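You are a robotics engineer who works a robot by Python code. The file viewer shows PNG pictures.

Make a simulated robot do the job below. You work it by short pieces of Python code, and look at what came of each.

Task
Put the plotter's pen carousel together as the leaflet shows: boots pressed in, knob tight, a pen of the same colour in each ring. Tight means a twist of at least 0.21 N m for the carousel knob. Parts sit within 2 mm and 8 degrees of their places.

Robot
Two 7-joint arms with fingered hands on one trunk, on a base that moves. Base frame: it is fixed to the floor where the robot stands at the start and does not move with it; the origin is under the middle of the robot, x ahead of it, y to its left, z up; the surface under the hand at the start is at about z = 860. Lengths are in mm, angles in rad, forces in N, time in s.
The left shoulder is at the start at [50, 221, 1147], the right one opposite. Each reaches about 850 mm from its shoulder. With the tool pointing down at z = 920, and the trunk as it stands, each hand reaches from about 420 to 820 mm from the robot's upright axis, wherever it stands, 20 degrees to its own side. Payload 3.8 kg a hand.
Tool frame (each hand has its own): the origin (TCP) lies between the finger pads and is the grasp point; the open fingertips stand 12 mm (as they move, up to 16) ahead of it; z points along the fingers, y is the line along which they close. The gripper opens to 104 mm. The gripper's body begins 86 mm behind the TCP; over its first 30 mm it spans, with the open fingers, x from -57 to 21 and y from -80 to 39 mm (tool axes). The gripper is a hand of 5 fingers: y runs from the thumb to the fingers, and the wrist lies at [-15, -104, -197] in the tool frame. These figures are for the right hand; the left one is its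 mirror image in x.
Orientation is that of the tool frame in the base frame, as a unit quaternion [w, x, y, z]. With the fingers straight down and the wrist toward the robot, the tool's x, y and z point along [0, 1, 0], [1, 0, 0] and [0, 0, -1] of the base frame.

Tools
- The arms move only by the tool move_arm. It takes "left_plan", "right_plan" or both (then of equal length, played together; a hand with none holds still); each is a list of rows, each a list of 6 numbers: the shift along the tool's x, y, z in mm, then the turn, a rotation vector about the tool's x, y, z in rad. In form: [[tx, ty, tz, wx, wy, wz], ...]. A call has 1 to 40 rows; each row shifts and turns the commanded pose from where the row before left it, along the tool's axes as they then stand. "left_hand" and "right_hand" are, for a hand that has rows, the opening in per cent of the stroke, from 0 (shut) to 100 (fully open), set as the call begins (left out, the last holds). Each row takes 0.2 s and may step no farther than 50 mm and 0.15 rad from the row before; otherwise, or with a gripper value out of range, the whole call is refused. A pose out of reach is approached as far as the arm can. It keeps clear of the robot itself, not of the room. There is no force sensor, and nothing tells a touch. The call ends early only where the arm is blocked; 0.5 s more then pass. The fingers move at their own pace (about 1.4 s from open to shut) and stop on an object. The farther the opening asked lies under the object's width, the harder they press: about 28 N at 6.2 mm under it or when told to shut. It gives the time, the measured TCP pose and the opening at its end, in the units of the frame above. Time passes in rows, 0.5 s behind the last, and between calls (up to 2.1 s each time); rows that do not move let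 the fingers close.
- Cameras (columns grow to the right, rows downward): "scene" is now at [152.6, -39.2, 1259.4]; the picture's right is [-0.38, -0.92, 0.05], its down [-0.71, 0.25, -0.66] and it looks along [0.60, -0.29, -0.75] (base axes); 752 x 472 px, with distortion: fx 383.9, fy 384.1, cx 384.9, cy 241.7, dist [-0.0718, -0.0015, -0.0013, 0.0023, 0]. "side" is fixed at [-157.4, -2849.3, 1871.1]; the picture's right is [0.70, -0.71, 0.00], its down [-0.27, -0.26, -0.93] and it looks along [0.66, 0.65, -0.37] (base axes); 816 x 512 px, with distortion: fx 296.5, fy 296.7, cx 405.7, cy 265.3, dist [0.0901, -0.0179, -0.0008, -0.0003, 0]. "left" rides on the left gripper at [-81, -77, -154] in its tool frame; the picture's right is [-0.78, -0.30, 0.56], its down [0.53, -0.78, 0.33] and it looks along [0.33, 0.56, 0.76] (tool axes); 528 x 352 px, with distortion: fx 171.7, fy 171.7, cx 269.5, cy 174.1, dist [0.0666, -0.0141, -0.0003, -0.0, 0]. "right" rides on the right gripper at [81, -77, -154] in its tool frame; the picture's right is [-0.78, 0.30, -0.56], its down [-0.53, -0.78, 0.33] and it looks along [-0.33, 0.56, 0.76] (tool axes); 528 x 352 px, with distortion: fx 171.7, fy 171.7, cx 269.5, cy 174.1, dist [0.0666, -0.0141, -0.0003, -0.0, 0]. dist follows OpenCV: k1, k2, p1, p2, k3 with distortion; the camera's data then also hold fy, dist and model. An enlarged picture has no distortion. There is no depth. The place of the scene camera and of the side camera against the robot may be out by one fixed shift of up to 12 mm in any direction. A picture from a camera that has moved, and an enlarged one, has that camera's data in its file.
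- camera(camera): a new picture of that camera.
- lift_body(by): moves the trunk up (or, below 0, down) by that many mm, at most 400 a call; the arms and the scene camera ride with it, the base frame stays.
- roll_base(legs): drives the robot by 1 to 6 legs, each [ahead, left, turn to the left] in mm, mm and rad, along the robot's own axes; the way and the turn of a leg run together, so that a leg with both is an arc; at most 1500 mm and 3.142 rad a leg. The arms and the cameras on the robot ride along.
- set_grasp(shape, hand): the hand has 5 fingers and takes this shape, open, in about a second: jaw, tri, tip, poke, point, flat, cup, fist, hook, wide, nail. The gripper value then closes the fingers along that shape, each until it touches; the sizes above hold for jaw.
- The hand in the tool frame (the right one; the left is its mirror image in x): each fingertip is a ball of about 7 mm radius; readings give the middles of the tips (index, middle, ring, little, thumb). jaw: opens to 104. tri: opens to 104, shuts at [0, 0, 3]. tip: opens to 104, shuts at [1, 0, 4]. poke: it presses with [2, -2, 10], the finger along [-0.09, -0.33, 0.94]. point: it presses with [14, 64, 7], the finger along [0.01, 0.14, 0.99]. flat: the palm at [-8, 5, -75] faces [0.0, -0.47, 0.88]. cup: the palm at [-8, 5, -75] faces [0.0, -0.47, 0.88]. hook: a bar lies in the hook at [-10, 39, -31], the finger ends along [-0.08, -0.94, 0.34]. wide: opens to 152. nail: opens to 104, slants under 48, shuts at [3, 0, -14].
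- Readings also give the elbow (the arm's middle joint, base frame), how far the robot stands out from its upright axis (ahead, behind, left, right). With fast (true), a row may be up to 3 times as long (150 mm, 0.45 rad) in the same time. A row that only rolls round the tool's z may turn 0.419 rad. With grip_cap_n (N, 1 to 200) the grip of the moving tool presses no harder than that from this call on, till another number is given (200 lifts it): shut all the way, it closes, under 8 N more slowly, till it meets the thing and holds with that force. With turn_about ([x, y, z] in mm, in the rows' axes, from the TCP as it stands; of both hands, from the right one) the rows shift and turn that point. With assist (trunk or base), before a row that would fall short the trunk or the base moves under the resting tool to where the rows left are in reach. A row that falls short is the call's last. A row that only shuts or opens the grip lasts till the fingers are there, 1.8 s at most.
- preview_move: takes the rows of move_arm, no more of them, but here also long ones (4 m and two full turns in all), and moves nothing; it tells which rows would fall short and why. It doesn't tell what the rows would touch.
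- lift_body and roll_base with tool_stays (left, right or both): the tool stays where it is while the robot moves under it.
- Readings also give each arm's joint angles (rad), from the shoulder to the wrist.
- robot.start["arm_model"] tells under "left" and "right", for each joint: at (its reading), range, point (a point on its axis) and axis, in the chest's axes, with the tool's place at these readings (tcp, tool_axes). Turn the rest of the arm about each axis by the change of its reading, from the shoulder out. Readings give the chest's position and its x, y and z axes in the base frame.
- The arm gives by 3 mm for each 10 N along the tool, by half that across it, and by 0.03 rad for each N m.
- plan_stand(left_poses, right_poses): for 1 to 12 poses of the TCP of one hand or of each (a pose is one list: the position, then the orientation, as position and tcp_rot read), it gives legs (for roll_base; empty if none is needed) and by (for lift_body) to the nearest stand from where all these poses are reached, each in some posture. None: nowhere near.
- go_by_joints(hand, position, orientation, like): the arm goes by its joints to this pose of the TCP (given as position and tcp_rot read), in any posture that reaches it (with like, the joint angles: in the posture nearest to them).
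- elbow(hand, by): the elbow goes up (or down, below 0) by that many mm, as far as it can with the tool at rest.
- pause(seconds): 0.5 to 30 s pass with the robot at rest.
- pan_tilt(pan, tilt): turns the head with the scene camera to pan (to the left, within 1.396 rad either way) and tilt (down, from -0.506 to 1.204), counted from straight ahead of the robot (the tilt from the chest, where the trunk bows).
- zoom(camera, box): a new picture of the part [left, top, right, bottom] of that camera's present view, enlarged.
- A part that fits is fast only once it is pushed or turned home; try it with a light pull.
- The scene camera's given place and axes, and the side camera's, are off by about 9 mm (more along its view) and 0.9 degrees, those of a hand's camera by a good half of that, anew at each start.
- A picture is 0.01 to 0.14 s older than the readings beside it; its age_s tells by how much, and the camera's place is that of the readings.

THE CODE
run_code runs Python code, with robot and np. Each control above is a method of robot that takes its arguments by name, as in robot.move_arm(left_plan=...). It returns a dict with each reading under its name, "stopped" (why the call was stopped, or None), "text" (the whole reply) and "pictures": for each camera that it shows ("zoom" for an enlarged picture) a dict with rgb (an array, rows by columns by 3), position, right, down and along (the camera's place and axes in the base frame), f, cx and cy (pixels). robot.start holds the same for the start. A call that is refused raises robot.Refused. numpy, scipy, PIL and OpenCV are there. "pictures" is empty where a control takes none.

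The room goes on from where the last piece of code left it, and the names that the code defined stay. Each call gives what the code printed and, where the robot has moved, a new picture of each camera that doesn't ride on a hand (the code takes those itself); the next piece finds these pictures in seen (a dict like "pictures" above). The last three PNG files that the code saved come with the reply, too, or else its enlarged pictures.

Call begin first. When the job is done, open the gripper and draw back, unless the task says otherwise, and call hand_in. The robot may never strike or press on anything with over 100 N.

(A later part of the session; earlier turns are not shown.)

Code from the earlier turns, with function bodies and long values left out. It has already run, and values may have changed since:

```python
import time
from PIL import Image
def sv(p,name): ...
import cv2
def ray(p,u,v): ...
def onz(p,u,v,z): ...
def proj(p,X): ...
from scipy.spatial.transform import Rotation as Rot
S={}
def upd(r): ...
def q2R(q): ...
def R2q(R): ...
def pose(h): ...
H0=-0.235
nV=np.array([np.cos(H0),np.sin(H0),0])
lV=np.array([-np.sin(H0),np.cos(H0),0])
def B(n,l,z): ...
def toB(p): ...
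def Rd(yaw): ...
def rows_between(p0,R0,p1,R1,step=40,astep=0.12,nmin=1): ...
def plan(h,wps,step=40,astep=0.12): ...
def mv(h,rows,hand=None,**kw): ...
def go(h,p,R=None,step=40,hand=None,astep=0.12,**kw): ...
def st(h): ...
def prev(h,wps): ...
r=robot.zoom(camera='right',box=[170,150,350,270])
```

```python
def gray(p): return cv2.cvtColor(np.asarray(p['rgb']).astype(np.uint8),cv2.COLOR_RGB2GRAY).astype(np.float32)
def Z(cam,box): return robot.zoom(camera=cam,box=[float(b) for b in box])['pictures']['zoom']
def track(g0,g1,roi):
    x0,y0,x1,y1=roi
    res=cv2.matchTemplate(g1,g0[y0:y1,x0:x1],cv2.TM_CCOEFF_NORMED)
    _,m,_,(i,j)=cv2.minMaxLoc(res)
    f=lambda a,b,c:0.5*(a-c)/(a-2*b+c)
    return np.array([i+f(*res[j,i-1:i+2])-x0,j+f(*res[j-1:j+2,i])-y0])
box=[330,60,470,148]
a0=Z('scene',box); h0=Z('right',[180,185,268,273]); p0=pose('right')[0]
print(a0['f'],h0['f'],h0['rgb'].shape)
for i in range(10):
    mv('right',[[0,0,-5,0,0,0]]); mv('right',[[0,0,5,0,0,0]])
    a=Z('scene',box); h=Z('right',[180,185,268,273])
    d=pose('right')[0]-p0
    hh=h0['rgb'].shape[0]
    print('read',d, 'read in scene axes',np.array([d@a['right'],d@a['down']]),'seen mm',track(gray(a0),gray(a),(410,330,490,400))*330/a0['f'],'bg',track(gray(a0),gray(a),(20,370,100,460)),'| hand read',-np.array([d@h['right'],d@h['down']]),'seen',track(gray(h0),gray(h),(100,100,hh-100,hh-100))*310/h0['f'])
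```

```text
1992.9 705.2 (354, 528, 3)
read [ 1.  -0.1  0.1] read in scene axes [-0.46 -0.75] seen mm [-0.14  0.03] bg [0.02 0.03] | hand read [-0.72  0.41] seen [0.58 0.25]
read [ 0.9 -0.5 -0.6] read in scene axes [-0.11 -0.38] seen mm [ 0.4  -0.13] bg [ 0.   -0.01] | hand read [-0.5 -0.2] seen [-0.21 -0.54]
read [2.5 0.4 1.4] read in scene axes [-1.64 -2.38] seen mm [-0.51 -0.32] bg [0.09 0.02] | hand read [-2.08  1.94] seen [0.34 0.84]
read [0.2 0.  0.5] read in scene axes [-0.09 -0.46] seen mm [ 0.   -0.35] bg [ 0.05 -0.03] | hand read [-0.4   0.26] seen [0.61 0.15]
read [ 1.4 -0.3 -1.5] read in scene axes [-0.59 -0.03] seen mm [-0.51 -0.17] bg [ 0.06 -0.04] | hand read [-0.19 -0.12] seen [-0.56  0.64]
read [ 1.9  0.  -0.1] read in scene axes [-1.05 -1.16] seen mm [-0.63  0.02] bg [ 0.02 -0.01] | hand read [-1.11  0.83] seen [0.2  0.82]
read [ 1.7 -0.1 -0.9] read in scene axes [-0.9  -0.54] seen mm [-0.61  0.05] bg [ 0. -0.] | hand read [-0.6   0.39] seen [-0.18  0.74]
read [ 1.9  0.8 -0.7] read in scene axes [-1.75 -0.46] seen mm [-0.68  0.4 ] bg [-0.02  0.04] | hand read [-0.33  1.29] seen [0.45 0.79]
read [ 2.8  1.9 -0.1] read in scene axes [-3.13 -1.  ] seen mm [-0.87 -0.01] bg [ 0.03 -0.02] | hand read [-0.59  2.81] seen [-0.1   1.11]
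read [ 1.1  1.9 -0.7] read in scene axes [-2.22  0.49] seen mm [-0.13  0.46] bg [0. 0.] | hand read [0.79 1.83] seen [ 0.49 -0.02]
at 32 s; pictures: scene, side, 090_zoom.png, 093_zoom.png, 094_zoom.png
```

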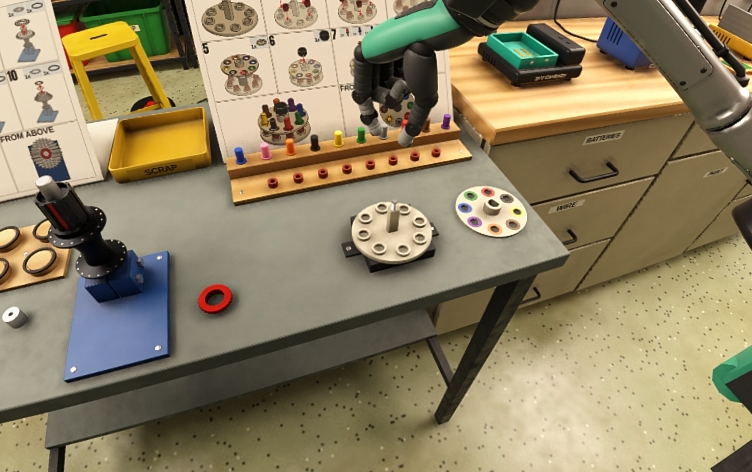

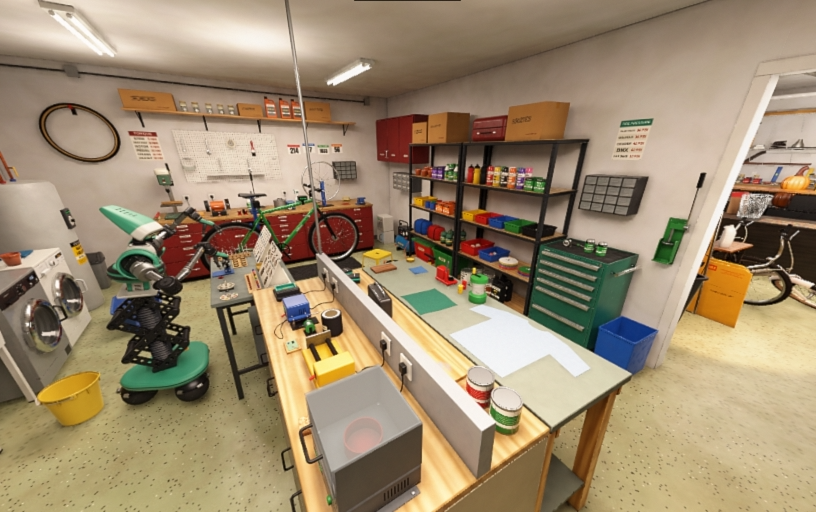

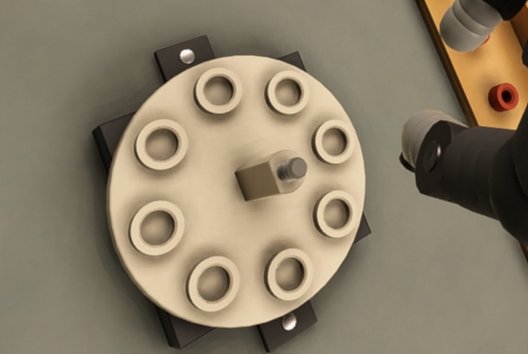

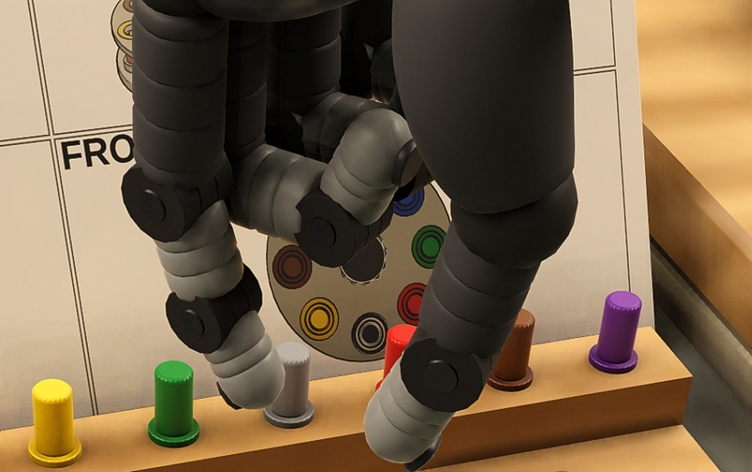

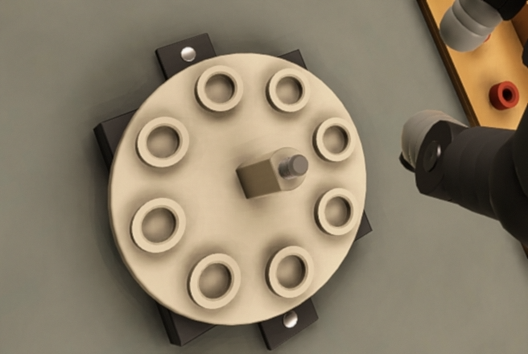

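```python
def tri(obs):
    A=np.zeros((3,3));b=np.zeros(3);rs=[]
    for p,u,v in obs:
        o,d=ray(p,u,v); M=np.eye(3)-np.outer(d,d); A+=M;b+=M@o; rs.append((o,M))
    X=np.linalg.solve(A,b); return X,[round(float(np.linalg.norm(M@(X-o))),2) for o,M in rs]
CMD={h:pose(h) for h in('left','right')}
CMD['right']=(B(470,-300,1030),Rd(0.7)); CMD['left']=(B(450,150,1170),Rd(0))
LOG=[]
def adv(h,rows):
    p,R=CMD[h]; p=p.copy()
    for w in rows:
        p=p+R@np.array(w[:3]); R=R@Rot.from_rotvec(w[3:]).as_matrix()
    CMD[h]=(p,R)
def plan(h,wps,step=40,astep=0.12):
    p,R=CMD[h]; rows=[]
    for w in wps:
        p1=np.array(w[0],float); R1=R if len(w)<2 or w[1] is None else w[1]
        rows+=rows_between(p,R,p1,R1,w[2] if len(w)>2 else step,astep); p,R=p1,R1
    return rows
class Stop(Exception): pass
def err(h):
    p,R=pose(h); pc,Rc=CMD[h]
    return toB(p-pc), toB(Rot.from_matrix(R@Rc.T).as_rotvec())
def mv(h,rows,hand=None,**kw):
    r=None
    for i in range(0,len(rows),40):
        a={h+'_plan':[[float(x) for x in w] for w in rows[i:i+40]]}
        if hand is not None: a[h+'_hand']=float(hand)
        r=upd(robot.move_arm(**a,**kw)); adv(h,rows[i:i+40])
        LOG.append((h,CMD[h],pose(h)))
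        if r['stopped']:
            print('STOPPED',r['text']); print('cmd',toB(CMD[h][0])); CMD[h]=pose(h); raise Stop(r['stopped'])
    return r
def go(h,p,R=None,step=40,hand=None,astep=0.12,settle=1,**kw):
    return mv(h,plan(h,[(p,R)],step,astep)+[[0]*6]*settle,hand,**kw)
def path(h,wps,step=40,hand=None,astep=0.12,settle=1,**kw):
    return mv(h,plan(h,wps,step,astep)+[[0]*6]*settle,hand,**kw)
def st(h):
    p,R=pose(h); e=err(h)
    print(h,'t',S['time_s'],'cmdB',toB(CMD[h][0]).round(1),'err',e[0].round(1),(e[1]*1000).round(0),'open',S[h+'_opening'],'J',np.array(S[h+'_joint angles']),'elb',toB(np.array(S[h+'_elbow'])).round(0))
go('right',B(470,-330,1060),Rd(1.7)); st('right')
pr=robot.camera(camera='right')['pictures']['right']; sv(pr,'a.png')
ps=robot.camera(camera='scene')['pictures']['scene']
zs=Z('scene',[330,170,456,280]); sv(zs,'b.png')
u,v=proj(pr,B(478,-300,900))[0]
zr=Z('right',[u-50,v-40,u+50,v+40]); sv(zr,'c.png')
```

```text
right t 34.4 cmdB [ 470. -330. 1060.] err [-1.   0.7 -0.2] [ 6. -1.  6.] open 21.5 J [ 1.26  0.84 -0.61  1.62  1.87 -1.83 -0.91] elb [ 246. -549. 1080.]
at 34 s; pictures: scene, side, a.png, b.png, c.png
```

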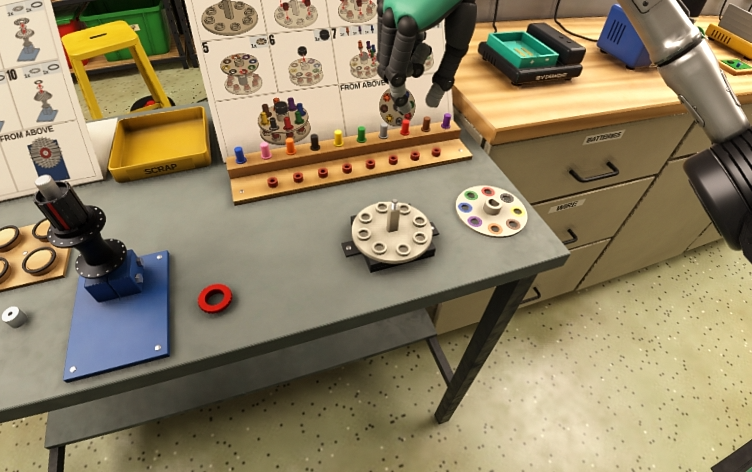

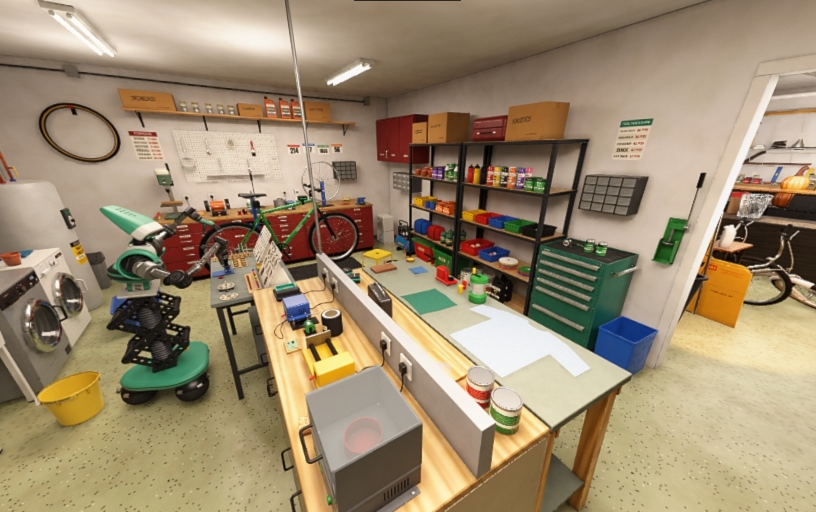

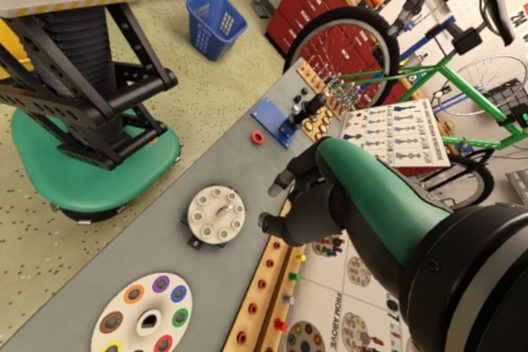

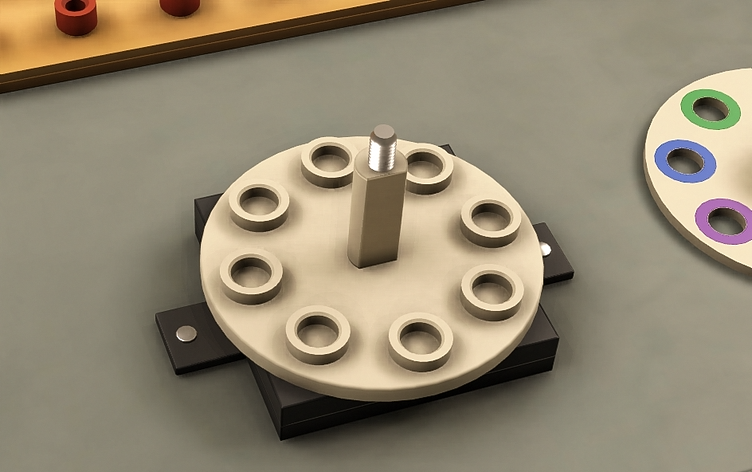

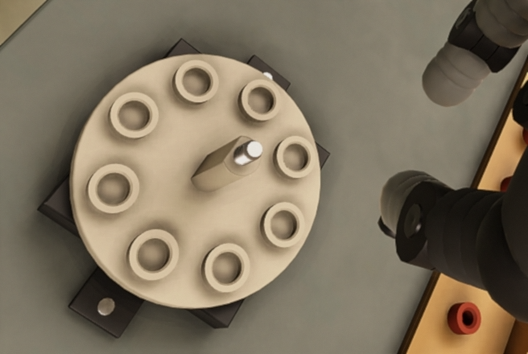

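```python
A=[(318,327),(420,335),(492,283),(490,215),(426,162),(329,157),(259,200),(250,268),(383,131),(546,249)]
Bb=[(134,114),(113,187),(154,254),(227,268),(284,223),(296,157),(259,98),(197,79),(254,150),(106,306)]
XS=[]
for a,b in zip(A,Bb):
    X,e=tri([(zs,*a),(zr,*b)]); XS.append(X); print(toB(X),e)
XS=np.array(XS); c=XS[:8].mean(0); print(toB(c),np.linalg.norm(XS[:8]-c,axis=1))
for a,b in [((403,125),(281,324)),((363,128),(301,258)),((436,151),(242,337)),((449,91),(293,352))]:
    X,e=tri([(ps,*a),(pr,*b)]); print(toB(X),e)
print(toB(zs['position']),toB(zr['position']))
```

```text
[ 433.86 -288.02  883.49] [19.89, 19.89]
[ 442.61 -318.65  864.65] [12.19, 12.19]
[ 464.38 -341.05  867.23] [0.24, 0.24]
[ 482.81 -339.37  887.81] [7.17, 7.17]
[ 487.71 -318.14  912.01] [5.89, 5.89]
[ 481.93 -290.25  920.01] [2.05, 2.05]
[ 462.69 -270.4   918.04] [11.85, 11.85]
[ 443.24 -268.41  905.25] [19.07, 19.07]
[ 464.4  -303.    939.28] [6.19, 6.19]
[ 463.17 -363.98  873.36] [5.59, 5.59]
[ 462.4  -304.29  894.81] [34.75 38.83 46.   41.19 33.59 34.83 41.09 41.99]
[ 664.7  -398.23  904.37] [8.34, 8.34]
[ 622.26 -307.43  948.  ] [0.88, 0.88]
[ 612.31 -437.95  882.54] [6.86, 6.86]
[ 597.2  -424.02 1003.99] [1.98, 1.98]
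[ 154.02 -155.82 1259.4 ] [ 399.25 -416.9  1213.  ]
at 34 s; pictures: none, as the robot has not moved
```

```python
Bb=[(197,79),(134,114),(113,187),(154,254),(227,268),(284,223),(296,157),(259,98),(254,150),(106,306)]
XS=[]
for a,b in zip(A,Bb):
    X,e=tri([(zs,*a),(zr,*b)]); XS.append(X); print(toB(X),e)
XS=np.array(XS); c=XS[:8].mean(0); print(toB(c),np.linalg.norm(XS[:8]-c,axis=1))
for X in XS[:8]: print(toB(X-c), end=' ')
for p,L in((zs,A),(zr,Bb)):
    Y=np.array([onz(p,*a,885) for a in L[:8]]); cc=Y.mean(0); print('\n',toB(cc),np.linalg.norm(Y-cc,axis=1), np.degrees(np.arctan2(toB(Y-cc)[:,1],toB(Y-cc)[:,0])))
```

```text
[ 435.88 -275.22  895.3 ] [6.19, 6.19]
[ 424.53 -303.08  894.77] [6.41, 6.41]
[ 435.72 -330.99  896.14] [6.69, 6.69]
[ 463.98 -342.47  894.  ] [6.41, 6.41]
[ 491.95 -331.71  893.91] [6.15, 6.15]
[ 503.66 -302.82  893.03] [6.29, 6.29]
[ 492.65 -275.36  892.45] [5.99, 5.99]
[ 463.51 -263.81  894.61] [6.84, 6.84]
[ 464.4  -303.    939.28] [6.19, 6.19]
[ 463.17 -363.98  873.36] [5.59, 5.59]
[ 463.99 -303.18  894.28] [39.66 39.46 39.69 39.29 39.95 39.69 39.99 39.38]
[-28.1   27.97   1.02] [-39.46   0.1    0.49] [-28.26 -27.81   1.87] [ -0.   -39.29  -0.28] [ 27.97 -28.53  -0.36] [39.67  0.36 -1.24] [28.66 27.82 -1.83] [-0.47 39.37  0.34] 
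 [ 478.25 -303.66  885.  ] [40.07 40.5  40.03 40.   40.85 40.03 40.   40.49] [ 134.85  179.62 -133.82  -90.67  -46.02    0.66   45.77   89.07]

 [ 460.82 -304.84  885.  ] [40.74 40.27 40.33 40.26 40.87 40.27 40.38 40.  ] [ 134.19  179.6  -135.67  -89.96  -45.29    0.06   43.82   90.95]
at 34 s; pictures: none, as the robot has not moved
```

```python
def Rt(yaw,ax=0,ay=0): return Rd(yaw)@Rot.from_rotvec([0,ay,0]).as_matrix()@Rot.from_rotvec([ax,0,0]).as_matrix()
FULL={}
SZ={'scene':(752,472),'left':(528,352),'right':(528,352)}
def full(cam): return robot.camera(camera=cam)['pictures'][cam]
def zat(cam,X,rad,pf=None,maxz=6.0):
    pf=pf or full(cam); W,H=SZ[cam]
    d=(X-pf['position'])@pf['along']
    if d<30: return None
    off=np.array([[0,0,0],[1,0,0],[-1,0,0],[0,1,0],[0,-1,0],[.7,.7,0],[-.7,.7,0],[.7,-.7,0],[-.7,-.7,0],[0,0,.5],[0,0,-.5]])*rad
    uv=proj(pf,X+off); u,v=uv[0]
    if not(0<u<W and 0<v<H): return None
    hh=max(np.abs(uv[:,1]-v).max(),np.abs(uv[:,0]-u).max()*H/W,H/maxz/2); hw=hh*W/H
    hh=min(hh,H/2);hw=min(hw,W/2)
    u=np.clip(u,hw,W-hw); v=np.clip(v,hh,H-hh)
    z=Z(cam,[u-hw,v-hh,u+hw,v+hh]); z['cam']=cam; return z
def mont(ims,name,cols=3,w=400):
    t=[]
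    for im in ims:
        a=np.asarray(im['rgb'] if isinstance(im,dict) else im).astype(np.uint8)
        t.append(cv2.resize(a,(w,int(w*2/3)),interpolation=cv2.INTER_AREA))
    while len(t)%cols: t.append(np.zeros_like(t[0]))
    Image.fromarray(np.vstack([np.hstack(t[i:i+cols]) for i in range(0,len(t),cols)])).save(name)
VIEWS=[]
TG={'car':(B(463,-303,890),60),'disc':(B(478,-466,868),60),'b0':(B(612,-205,880),60),'b1':(B(612,-300,880),60),'b2':(B(612,-395,880),60),
    'p0':(B(660,-165,905),65),'p1':(B(660,-250,905),65),'p2':(B(660,-345,905),65),'p3':(B(660,-435,905),65)}
def view(h):
    pf=full(h); V={'h':h,'cmd':CMD[h],'read':pose(h),'full':pf,'z':{}}
    for k,(X,rad) in TG.items():
        z=zat(h,X,rad,pf)
        if z is not None: V['z'][k]=z
    VIEWS.append(V); return V
PO=[((470,-330,1060),Rt(1.7)),((470,-290,1000),Rt(1.9)),((440,-270,1000),Rt(1.3)),((520,-280,1000),Rt(1.3,0,0.2)),((480,-300,990),Rt(0.7)),((540,-340,1020),Rt(0.7,0.2,0)),
    ((470,-320,995),Rt(0.1)),((520,-400,1030),Rt(0.1,-0.1,0.2)),((450,-330,1000),Rt(-0.6)),((470,-420,1040),Rt(-0.6,0.1,-0.2))]
for p,R in PO:
    go('right',B(*p),R,settle=2); st('right'); view('right')
mont([V['z']['car'] for V in VIEWS],'a.png',cols=4,w=330)
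```

```text
right t 35.0 cmdB [ 470. -330. 1060.] err [-1.   0.7 -0.5] [8. 1. 6.] open 21.5 J [ 1.26  0.84 -0.61  1.62  1.87 -1.83 -0.9 ] elb [ 246. -549. 1080.]
right t 36.5 cmdB [ 470. -290. 1000.] err [1.1 0.5 1.4] [5. 4. 2.] open 21.5 J [ 1.19  0.74 -0.68  1.61  1.81 -1.81 -1.07] elb [ 258. -525. 1055.]
right t 38.2 cmdB [ 440. -270. 1000.] err [0.7 0.1 0.6] [ 8. -0.  0.] open 21.5 J [ 1.04  0.96 -0.62  2.02  1.66 -1.46 -0.42] elb [ 207. -574. 1054.]
right t 39.4 cmdB [ 520. -280. 1000.] err [-2.   0.   0.7] [ 6.  3. -1.] open 21.5 J [ 1.22  0.71 -0.7   1.49  1.69 -1.64 -0.57] elb [ 265. -518. 1058.]
right t 41.2 cmdB [ 480. -300.  990.] err [-0.3  1.2  0.3] [ 4. -1.  0.] open 21.5 J [ 1.02  1.06 -0.67  2.09  1.33 -1.32  0.14] elb [ 189. -589. 1066.]
right t 42.3 cmdB [ 540. -340. 1020.] err [ 0.6  0.7 -1. ] [ 8. -1.  2.] open 21.5 J [ 1.3   0.83 -0.76  1.66  1.34 -1.62 -0.05] elb [ 254. -543. 1085.]
right t 44.0 cmdB [ 470. -320.  995.] err [-0.   0.8  1.2] [ 4. -1. -5.] open 21.5 J [ 1.08  1.1  -0.73  2.26  1.01 -1.52  0.85] elb [ 182. -592. 1077.]
right t 45.1 cmdB [ 520. -400. 1030.] err [-0.9  0.9  1.5] [6. 1. 0.] open 21.5 J [ 0.95  1.31 -0.55  2.03  1.31 -1.17  0.61] elb [ 134. -621. 1105.]
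right t 47.2 cmdB [ 450. -330. 1000.] err [-0.4  1.6  0.5] [ 5.  6. -4.] open 21.5 J [ 1.28  0.95 -0.95  2.27  0.85 -2.02  1.56] elb [ 228. -566. 1082.]
right t 48.2 cmdB [ 470. -420. 1040.] err [-0.5 -0.   0.2] [8. 8. 4.] open 21.5 J [ 1.61  1.09 -1.16  2.03  1.07 -1.99  1.27] elb [ 211. -588. 1142.]
at 48 s; pictures: scene, side, a.png
```

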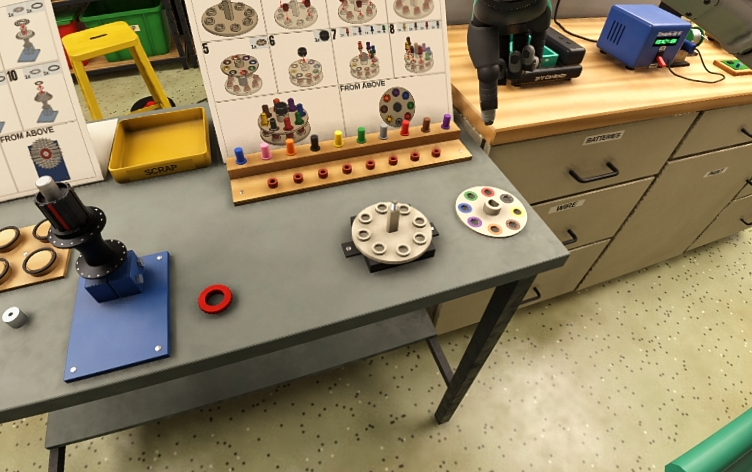

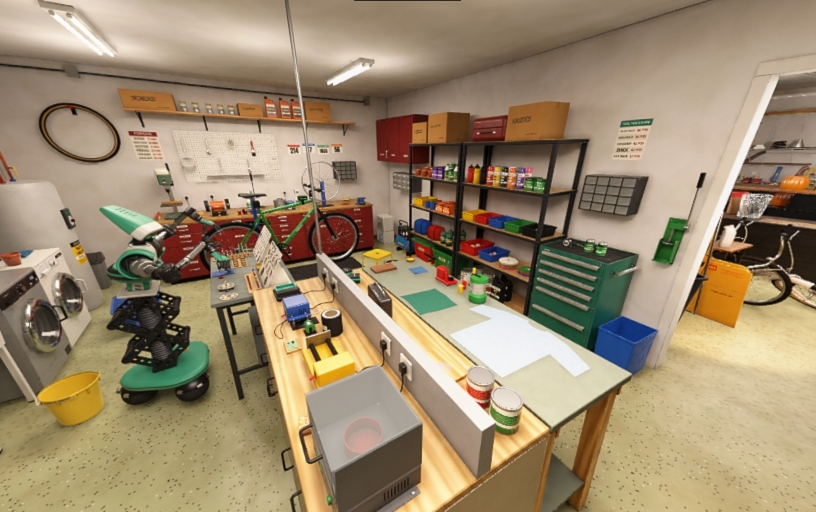

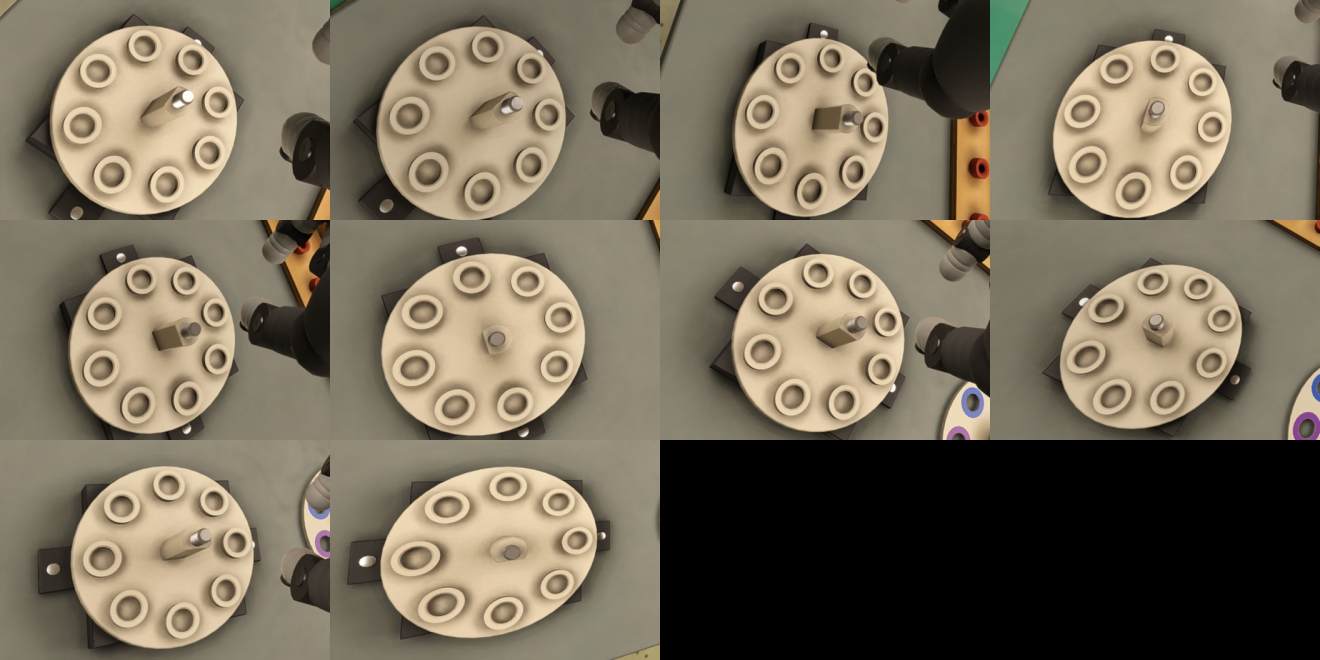

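```python
PO=[((560,-440,1010),Rt(-0.4)),((600,-300,1000),Rt(-0.2)),((600,-180,1010),Rt(0.2)),((610,-150,1000),Rt(1.2)),((610,-260,990),Rt(1.5)),((610,-360,990),Rt(1.0)),((600,-450,990),Rt(0.6)),((500,-470,980),Rt(0.6)),((480,-450,980),Rt(1.5))]
for p,R in PO:
    go('right',B(*p),R,settle=2); st('right'); view('right')
def ortho(p,c,half,res=0.1,R=None):
    n=int(2*half/res)+1; g=np.linspace(-half,half,n)
    # picture: right = -l, up = +n
    a,b=np.meshgrid(g,g)
    e1,e2=(-lV,-nV) if R is None else R
    X=c+a.reshape(-1,1)*e1+b.reshape(-1,1)*e2
    uv=proj(p,X).astype(np.float32).reshape(n,n,2)
    return cv2.remap(np.asarray(p['rgb']).astype(np.uint8),uv[...,0],uv[...,1],cv2.INTER_CUBIC)
ims=[ortho(V['z']['car'],B(463,-303,890),60,0.3) for V in VIEWS[:10]]
Image.fromarray(np.vstack([np.hstack(ims[:3]),np.hstack(ims[3:6])])).save('a.png')
mont([V['full'] for V in VIEWS[10:]],'b.png',cols=3,w=440)
```

```text
right t 49.5 cmdB [ 560. -440. 1010.] err [-0.6 -0.  -2.6] [ 5.  4. -2.] open 21.5 J [ 1.52  1.15 -1.18  1.87  1.   -1.49  1.06] elb [ 193. -596. 1129.]
right t 51.0 cmdB [ 600. -300. 1000.] err [0.9 1.3 0.5] [8. 6. 2.] open 21.5 J [ 1.55  0.77 -1.22  1.71  0.93 -1.5   1.05] elb [ 279. -526. 1120.]
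right t 52.4 cmdB [ 600. -180. 1010.] err [-0.9  2.2  1.4] [4. 7. 1.] open 21.5 J [ 1.59  0.55 -1.24  1.61  1.01 -1.39  0.81] elb [ 311. -471. 1122.]
right t 55.6 cmdB [ 610. -150. 1000.] err [-0.7  1.4  1.9] [ 8.  1. -2.] open 21.5 J [ 1.52  0.41 -1.09  1.2   1.56 -1.3  -0.5 ] elb [ 327. -433. 1110.]
right t 56.8 cmdB [ 610. -260.  990.] err [-1.4  0.7  1.5] [8. 5. 2.] open 21.5 J [ 1.51  0.52 -1.02  1.03  1.75 -1.53 -1.02] elb [ 313. -466. 1109.]
right t 58.4 cmdB [ 610. -360.  990.] err [-0.   1.4  1.1] [ 5.  5. -4.] open 21.5 J [ 1.44  0.84 -1.    1.29  1.67 -1.33 -0.63] elb [ 260. -541. 1104.]
right t 59.8 cmdB [ 600. -450.  990.] err [-1.   1.4 -1.1] [ 7.  2. -2.] open 21.5 J [ 1.4   1.08 -1.02  1.44  1.58 -1.2  -0.31] elb [ 208. -585. 1111.]
right t 61.0 cmdB [ 500. -470.  980.] err [-0.1  1.   1.3] [ 6. -0. -1.] open 21.5 J [ 1.23  1.46 -0.97  1.84  1.72 -1.08 -0.27] elb [ 109. -632. 1133.]
right t 63.1 cmdB [ 480. -450.  980.] err [-0.3  0.1 -0.2] [8. 3. 5.] open 21.5 J [ 1.31  1.22 -0.96  1.53  2.04 -1.55 -1.19] elb [ 169. -608. 1112.]
at 63 s; pictures: scene, side, a.png, b.png
```

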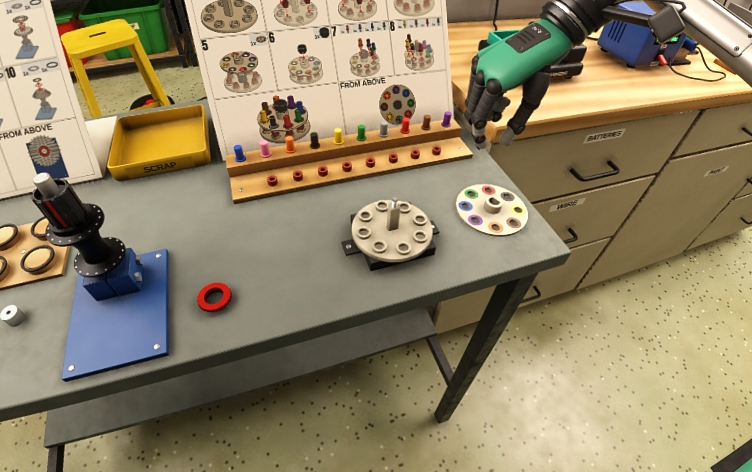

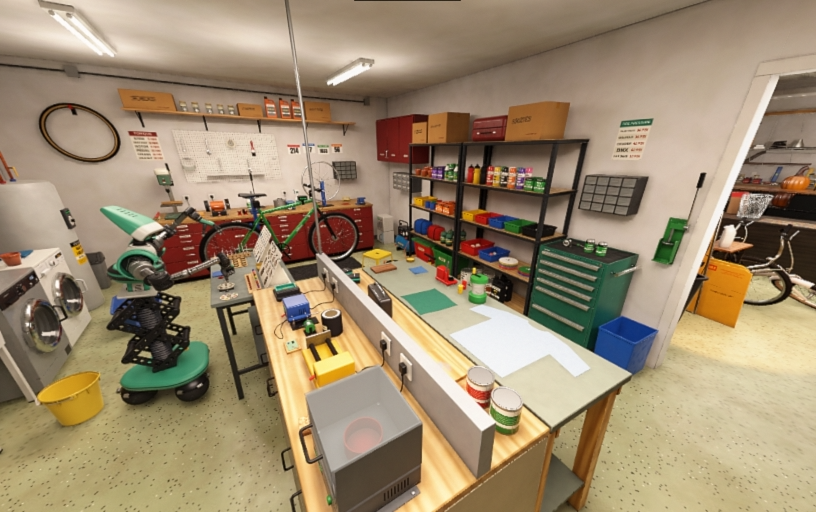

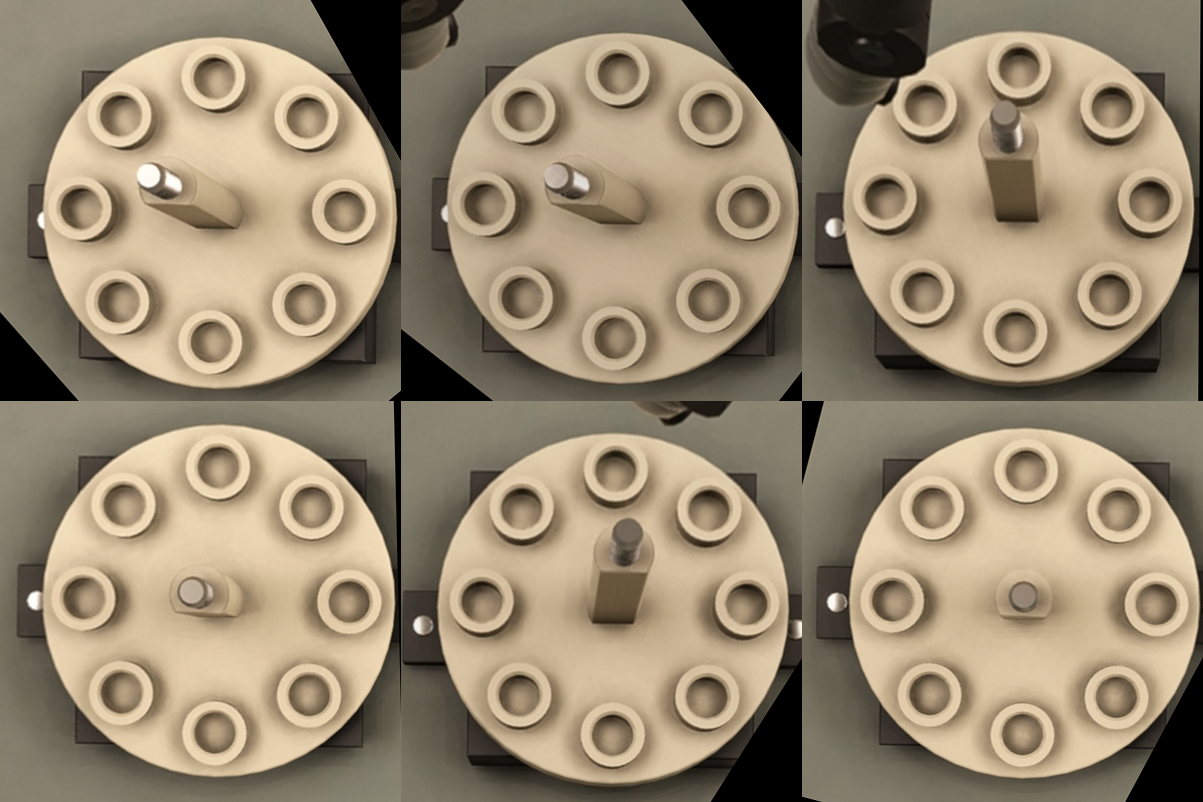

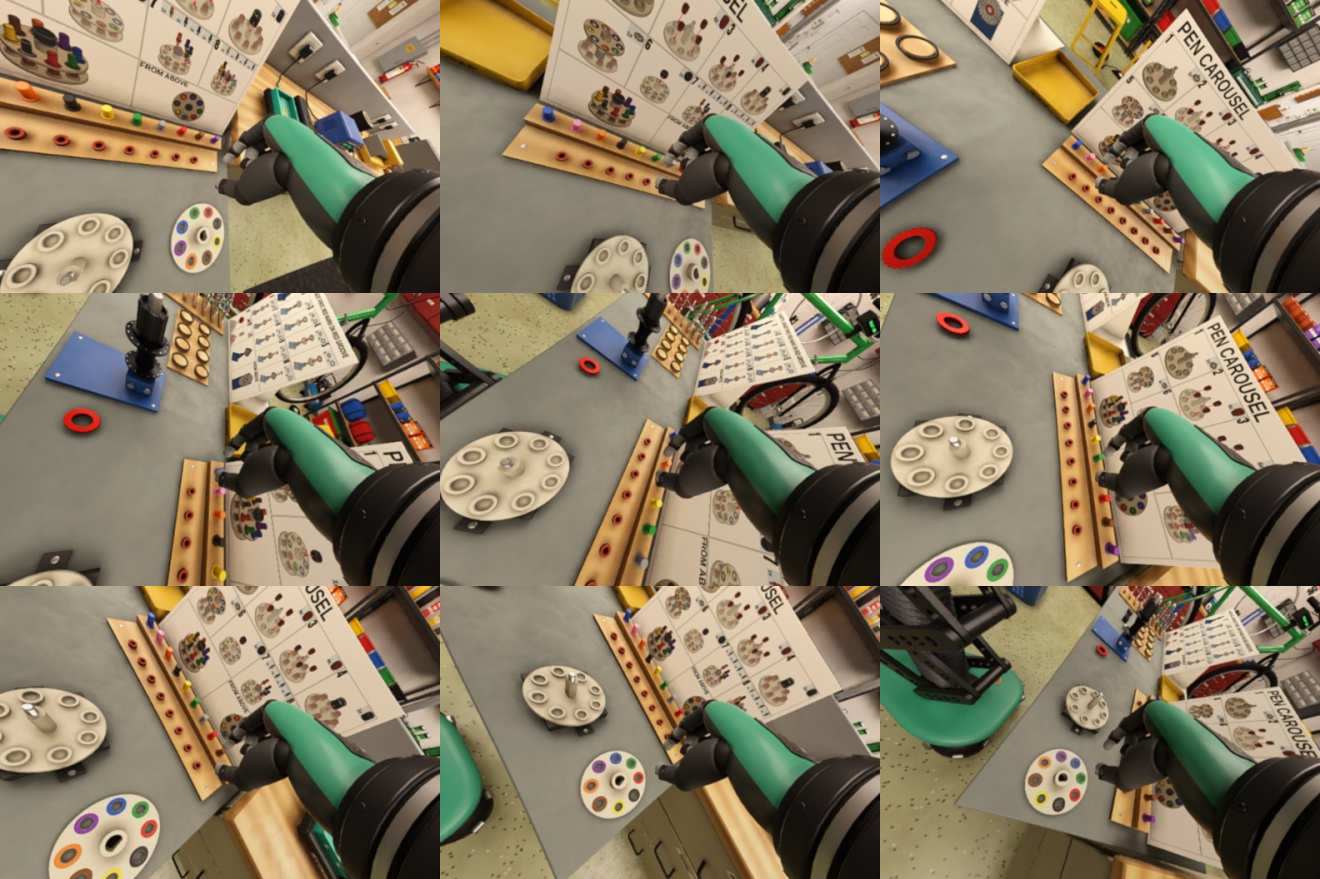

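```python
from scipy import ndimage, optimize, signal
def chan(im,mode):
    im=im.astype(np.float32)
    if mode=='gray': return np.log(im.mean(2)+15)
    if mode=='red': return np.log(im[...,0]+15)
    if mode=='green': return np.log(im[...,1]+15)
def ring_kernel(rads,res):
    m=int(max(r for r,_ in rads)/res)+5; g=np.arange(-m,m+1)*res; x,y=np.meshgrid(g,g); r=np.hypot(x,y)+1e-9
    w=sum(s*np.exp(-0.5*((r-r0)/(1.2*res))**2)/(2*np.pi*r0/res*3) for r0,s in rads)
    return w*x/r,w*y/r,m
def find_ring(p,c,rads,search=3,mode='gray',res=0.12,sat=0.15,dbg=False):
    kx,ky,m=ring_kernel(rads,res); ns=int(search/res)+2
    half=(m+ns)*res+1e-6
    uv=proj(p,c+np.array([[1,0,0],[-1,0,0],[0,1,0],[0,-1,0]])*max(r for r,_ in rads))
    H,W=p['rgb'].shape[:2]
    if uv.min()<0 or uv[:,0].max()>W-1 or uv[:,1].max()>H-1: return None,0
    im=ortho(p,c,half,res); f=ndimage.gaussian_filter(chan(im,mode),1.2)
    gy,gx=np.gradient(f,res); mag=np.hypot(gx,gy); k=1/np.sqrt(mag**2+sat**2)
    sc=signal.fftconvolve(gx*k,kx[::-1,::-1],'valid')+signal.fftconvolve(gy*k,ky[::-1,::-1],'valid')
    sc/=sum(abs(s) for _,s in rads)
    j,i=np.unravel_index(sc[1:-1,1:-1].argmax(),(sc.shape[0]-2,sc.shape[1]-2)); j+=1;i+=1
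    fq=lambda a,b,c:np.clip(0.5*(a-c)/(a-2*b+c-1e-12),-1,1)
    c0=(sc.shape[0]-1)/2
    a=(i+fq(*sc[j,i-1:i+2])-c0)*res; b=(j+fq(*sc[j-1:j+2,i])-c0)*res
    return c-a*lV-b*nV, float(sc[j,i])
def radprof(p,c,rmax=12,mode='gray'):
    im=ortho(p,c,rmax,0.1); f=chan(im,mode); n=f.shape[0]; g=(np.arange(n)-(n-1)/2)*0.1; r=np.hypot(*np.meshgrid(g,g))
    rr=np.arange(0.5,rmax,0.1); return rr,np.array([np.median(f[(r>a-0.06)&(r<a+0.06)]) for a in rr])
def sockp(k,c=B(463,-303,890),r=40,a0=0): a=a0+k*np.pi/4; return c+r*(np.cos(a)*nV+np.sin(a)*lV)
for vi in (0,3,5):
    p=VIEWS[vi]['z']['car']
    for k in (0,3):
        X,s=find_ring(p,sockp(k),[(9.5,-1),(6.3,1)],search=8); rr,pf=radprof(p,X); d=np.gradient(pf)
        print(toB(X),round(s,2),rr[d.argmax()].round(1),rr[d.argmin()].round(1))
ims=[ortho(VIEWS[i]['z'][k],TG[k][0]+B(0,0,dz),60,0.3) for i,k,dz in((15,'b2',0),(14,'b1',0),(16,'disc',0),(15,'p2',10),(10,'p1',10),(17,'disc',0))]
Image.fromarray(np.vstack([np.hstack(ims[:3]),np.hstack(ims[3:6])])).save('a.png')
```

```text
[ 499.82 -307.03  890.  ] 0.84 6.1 9.5
[ 432.47 -278.27  890.  ] 0.88 5.9 9.6
[ 503.32 -308.28  890.  ] 0.89 6.1 9.6
[ 435.56 -279.2   890.  ] 0.92 5.9 9.5
[ 502.28 -310.1   890.  ] 0.91 6.1 9.6
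[ 435.01 -281.16  890.  ] 0.94 6.1 9.5
at 63 s; pictures: a.png
```

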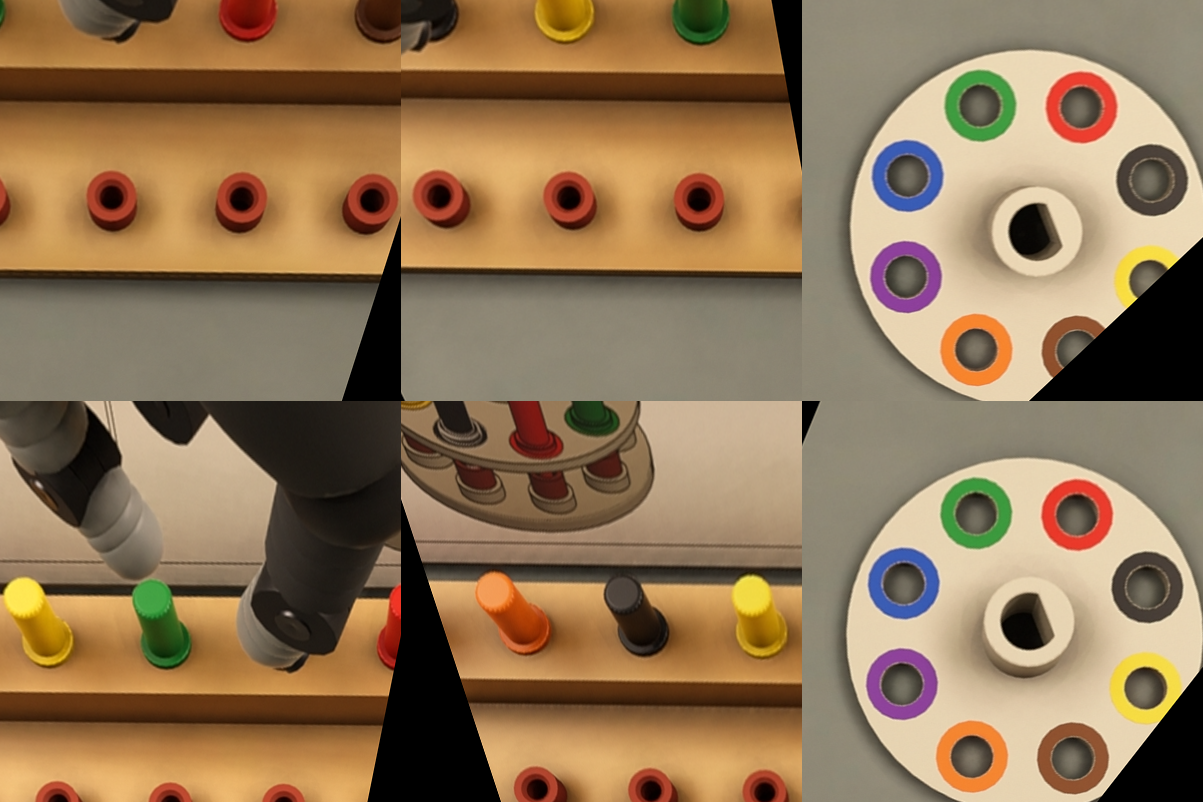

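```python
_chan=chan
def chan(im,mode):
    if mode=='min': return np.log(im.astype(np.float32).min(2)+15)
    return _chan(im,mode)
def camR(p):
    M=np.c_[p['right'],p['down'],p['along']].astype(float); U,_,Vt=np.linalg.svd(M); return U@Vt
def setpose(p,pos,R):
    q=dict(p); q['position']=np.array(pos,float); q['right'],q['down'],q['along']=R[:,0].copy(),R[:,1].copy(),R[:,2].copy(); return q
HE={'right':np.zeros(6),'left':np.zeros(6),'scene':np.zeros(6)}
def corr(p,cam=None,he=None):
    he=HE[cam or p['cam']] if he is None else he
    R=camR(p); return setpose(p,p['position']+R@he[:3],R@Rot.from_rotvec(he[3:]).as_matrix())
def wadj(p,d,piv):   # shift d[:3], turn d[3:] about piv, in world axes
    dR=Rot.from_rotvec(d[3:]).as_matrix(); return setpose(p,piv+dR@(p['position']-piv)+d[:3],dR@camR(p))
PT={};FE={}
for k in range(8):
    PT['s%d'%k]=sockp(k,B(463,-306,890)); FE['s%d'%k]=dict(rads=[(9.55,-1),(6.05,1)],mode='gray',zk=['car'],thr=0.72)
DC=['black','red','green','blue','purple','orange','brown','yellow']
for k,cn in enumerate(DC):
    PT['d_'+cn]=sockp(k,B(471,-473,866),40,np.radians(-69)); FE['d_'+cn]=dict(rads=[(10.5,1)],mode='min',zk=['disc'],thr=0.8)
for k in range(8):
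    PT['b%d'%k]=B(612,-169-k*38.5,880); FE['b%d'%k]=dict(rads=[(4.4,1)],mode='red',zk=['b0','b1','b2'],thr=0.7)
X,s=find_ring(VIEWS[15]['z']['b2'],B(613,-369,880),[(4.4,1)],6,'red'); rr,pf=radprof(VIEWS[15]['z']['b2'],X,10,'red'); print(toB(X),s); print(np.c_[rr,pf][::3].T)
def detect(V,search,names=None):
    ob={}
    for nm in names or FE:
        f=FE[nm]; best=None
        for zk in f['zk']:
            if zk not in V['z']: continue
            p=wadj(corr(V['z'][zk]),V.get('d',np.zeros(6)),V['read'][0])
            X,s=find_ring(p,PT[nm],f['rads'],search,f['mode'])
            if X is not None and s>f['thr'] and np.linalg.norm(X-PT[nm])<search*1.2 and (best is None or s>best[1]):
                v=camR(p).T@(X-p['position']); best=(v/np.linalg.norm(v),s)
        if best: ob[nm]=best[0]
    V['obs']=ob; return ob
for V in VIEWS: print(len(detect(V,8)),end=' ')
def BA(views,cam,free_pts=True,sp=0.7,sr=0.0015,so=0.12):
    names=sorted({n for V in views for n in V['obs']}); idx={n:i for i,n in enumerate(names)}
    nv=len(views); P0=np.array([PT[n] for n in names])
    pre=[(V['full']['position'],camR(V['full']),V['read'][0],np.array([idx[n] for n in V['obs']],int),np.array(list(V['obs'].values())).reshape(-1,3)) for V in views]
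    def unpack(x): return x[:6]*[1,1,1,.01,.01,.01],x[6:6+6*nv].reshape(-1,6)*[1,1,1,.01,.01,.01],(P0+x[6+6*nv:].reshape(-1,3) if free_pts else P0)
    def res(x,raw=False):
        he,D,P=unpack(x); out=[]; Rh=Rot.from_rotvec(he[3:]).as_matrix(); dRs=Rot.from_rotvec(D[:,3:]).as_matrix()
        for (pos,R,piv,ii,ob),d,dR in zip(pre,D,dRs):
            o=piv+dR@(pos+R@he[:3]-piv)+d[:3]; Rw=dR@R@Rh
            v=(P[ii]-o)@Rw; e=v-ob*np.sum(v*ob,1,keepdims=True); out.append(e)
        if raw: return out
        e=np.concatenate(out)/so; nrm=np.linalg.norm(e,axis=1,keepdims=True); e=e/np.sqrt(1+(nrm/2.5)**2)**0.9
        pr=[(D[:,:3]/sp).ravel(),(D[:,3:]/sr).ravel(),he[:3]/8,he[3:]/0.02]
        if free_pts: pr.append(x[6+6*nv:]/30)
        return np.concatenate([e.ravel()]+pr)
    x0=np.r_[HE[cam]/[1,1,1,.01,.01,.01],np.concatenate([V.get('d',np.zeros(6))/[1,1,1,.01,.01,.01] for V in views]),np.zeros(P0.size if free_pts else 0)]
    so_=so
    for so in (3,0.7,so_):
        s=optimize.least_squares(res,x0,method='lm',max_nfev=20*len(x0)); x0=s.x
    he,D,P=unpack(s.x); HE[cam]=he
    for V,d in zip(views,D): V['d']=d
    for n,X in zip(names,P): PT[n]=X
    e=np.linalg.norm(np.concatenate(res(s.x,True)),axis=1)
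    cov=np.linalg.inv(s.jac.T@s.jac)
    print('HE',he[:3],he[3:]*1000,'sd',np.sqrt(np.diag(cov))[:6]*[1,1,1,10,10,10],'res med/90/max',np.percentile(e,[50,90,100]),'n',len(e),'pose sd',D[:,:3].std(0),D[:,3:].std(0)*1000)
t=time.time(); BA(VIEWS,'right'); print(time.time()-t)
for n in PT: print(n,toB(PT[n]),sum(n in V['obs'] for V in VIEWS))
```

```text
[ 614.03 -368.21  880.  ] 0.8845765869515627
[[0.5  0.8  1.1  1.4  1.7  2.   2.3  2.6  2.9  3.2  3.5  3.8  4.1  4.4  4.7  5.   5.3  5.6  5.9  6.2  6.5  6.8  7.1  7.4  7.7  8.   8.3  8.6  8.9  9.2  9.5
  9.8 ]
 [3.53 3.53 3.56 3.58 3.65 3.78 3.93 4.09 4.27 4.54 4.78 4.86 4.93 4.99 5.05 5.15 5.23 5.24 5.24 5.24 5.24 5.24 5.25 5.25 5.25 5.23 5.21 5.2  5.21 5.23 5.23
  5.24]]
18 11 12 11 15 20 14 20 11 14 14 12 1 4 14 16 18 21 14 HE [-1.01  2.5  -2.68] [ 1.57  4.57 10.41] sd [0.96 0.65 1.28 1.16 0.93 1.34] res med/90/max [0.04 0.16 1.09] n 260 pose sd [0.57 0.62 0.59] [0.67 0.82 0.98]
13.924127340316772
s0 [ 501.53 -310.12  889.91] 16
s1 [ 490.48 -281.68  889.97] 16
s2 [ 462.56 -269.37  889.97] 14
s3 [ 434.11 -280.39  889.91] 13
s4 [ 421.79 -308.31  889.89] 14
s5 [ 432.83 -336.78  889.86] 15
s6 [ 460.77 -349.07  889.86] 17
s7 [ 489.22 -338.05  889.89] 17
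d_black [ 480.72 -510.98  867.28] 6
d_red [ 502.91 -489.94  867.32] 9
d_green [ 503.71 -459.38  867.38] 8
d_blue [ 482.71 -437.2   867.4 ] 11
d_purple [ 452.17 -436.39  867.35] 10
d_orange [ 429.98 -457.41  867.22] 7
d_brown [ 429.16 -487.96  867.16] 5
d_yellow [ 450.15 -510.17  867.15] 6
b0 [ 614.64 -176.1   882.58] 13
b1 [ 613.74 -215.08  882.68] 11
b2 [ 613.04 -253.71  882.2 ] 13
b3 [ 612.15 -292.93  882.49] 12
b4 [ 611.   -331.96  882.85] 11
b5 [ 609.95 -370.88  883.07] 8
b6 [ 609.   -409.95  883.09] 5
b7 [ 608.26 -449.28  882.62] 3
at 63 s; pictures: none, as the robot has not moved
```

```python
for k in range(8):
    FE['b%d'%k].update(rads=[(4.85,1)],thr=0.6); PT['b%d'%k][2]=884
_fr=find_ring
for V in VIEWS: detect(V,1.5)
BA(VIEWS,'right')
for V in VIEWS: detect(V,0.8)
BA(VIEWS,'right')
for n in PT: print(n,toB(PT[n]),sum(n in V['obs'] for V in VIEWS),end=' | ')
def VP(V,zk): return wadj(corr(V['z'][zk]) if zk!='full' else corr(V['full'],V['h']),V.get('d',np.zeros(6)),V['read'][0])
def draw(p,circs=(),pts=(),sc=2,col=(0,255,0)):
    im=cv2.resize(np.asarray(p['rgb']).astype(np.uint8),None,fx=sc,fy=sc,interpolation=cv2.INTER_CUBIC)
    a=np.linspace(0,2*np.pi,40,endpoint=False)
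    for c in circs:
        X=c[0]+c[1]*np.c_[np.cos(a),np.sin(a),0*a]
        for u,v in (proj(p,X)+0.5)*sc-0.5:
            if abs(u)<1e4 and abs(v)<1e4: cv2.circle(im,(int(round(u)),int(round(v))),1,c[2] if len(c)>2 else col,-1)
    for X in pts:
        u,v=((proj(p,X)+0.5)*sc-0.5)[0]
        if abs(u)<1e4 and abs(v)<1e4: cv2.drawMarker(im,(int(round(u)),int(round(v))),(0,255,255),cv2.MARKER_CROSS,10,1)
    return im
def png(im,name): Image.fromarray(im).save(name)
cs=[(PT['b%d'%k],7.5) for k in range(8)]
png(draw(VP(VIEWS[10],'b1'),cs),'a.png'); png(draw(VP(VIEWS[13],'b1'),cs),'b.png')
```

```text
HE [-0.95  2.25 -2.66] [0.97 3.9  9.72] sd [0.96 0.63 1.27 1.07 0.88 1.3 ] res med/90/max [0.02 0.05 0.22] n 285 pose sd [0.52 0.61 0.55] [0.58 0.82 0.73]
HE [-1.03  2.22 -2.65] [0.91 4.08 9.55] sd [0.96 0.63 1.27 1.06 0.86 1.29] res med/90/max [0.03 0.05 0.27] n 293 pose sd [0.52 0.61 0.56] [0.6  0.83 0.76]
s0 [ 501.43 -310.06  889.6 ] 16 | s1 [ 490.36 -281.59  889.65] 16 | s2 [ 462.4  -269.29  889.66] 16 | s3 [ 433.94 -280.34  889.68] 13 | s4 [ 421.62 -308.3   889.7 ] 14 | s5 [ 432.68 -336.78  889.7 ] 15 | s6 [ 460.64 -349.07  889.67] 17 | s7 [ 489.12 -338.02  889.64] 16 | d_black [ 480.77 -511.    867.16] 6 | d_red [ 502.94 -489.93  867.21] 9 | d_green [ 503.71 -459.37  867.24] 9 | d_blue [ 482.67 -437.2   867.27] 11 | d_purple [ 452.11 -436.41  867.26] 11 | d_orange [ 429.94 -457.47  867.15] 7 | d_brown [ 429.15 -488.03  867.1 ] 6 | d_yellow [ 450.16 -510.23  867.07] 6 | b0 [ 614.38 -176.23  882.19] 13 | b1 [ 613.5  -215.19  882.25] 12 | b2 [ 612.59 -254.15  882.31] 14 | b3 [ 611.71 -293.1   882.34] 16 | b4 [ 610.83 -332.03  882.37] 16 | b5 [ 609.96 -370.94  882.38] 13 | b6 [ 609.05 -409.86  882.43] 11 | b7 [ 608.18 -448.77  882.44] 10 |
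at 63 s; pictures: a.png, b.png
```

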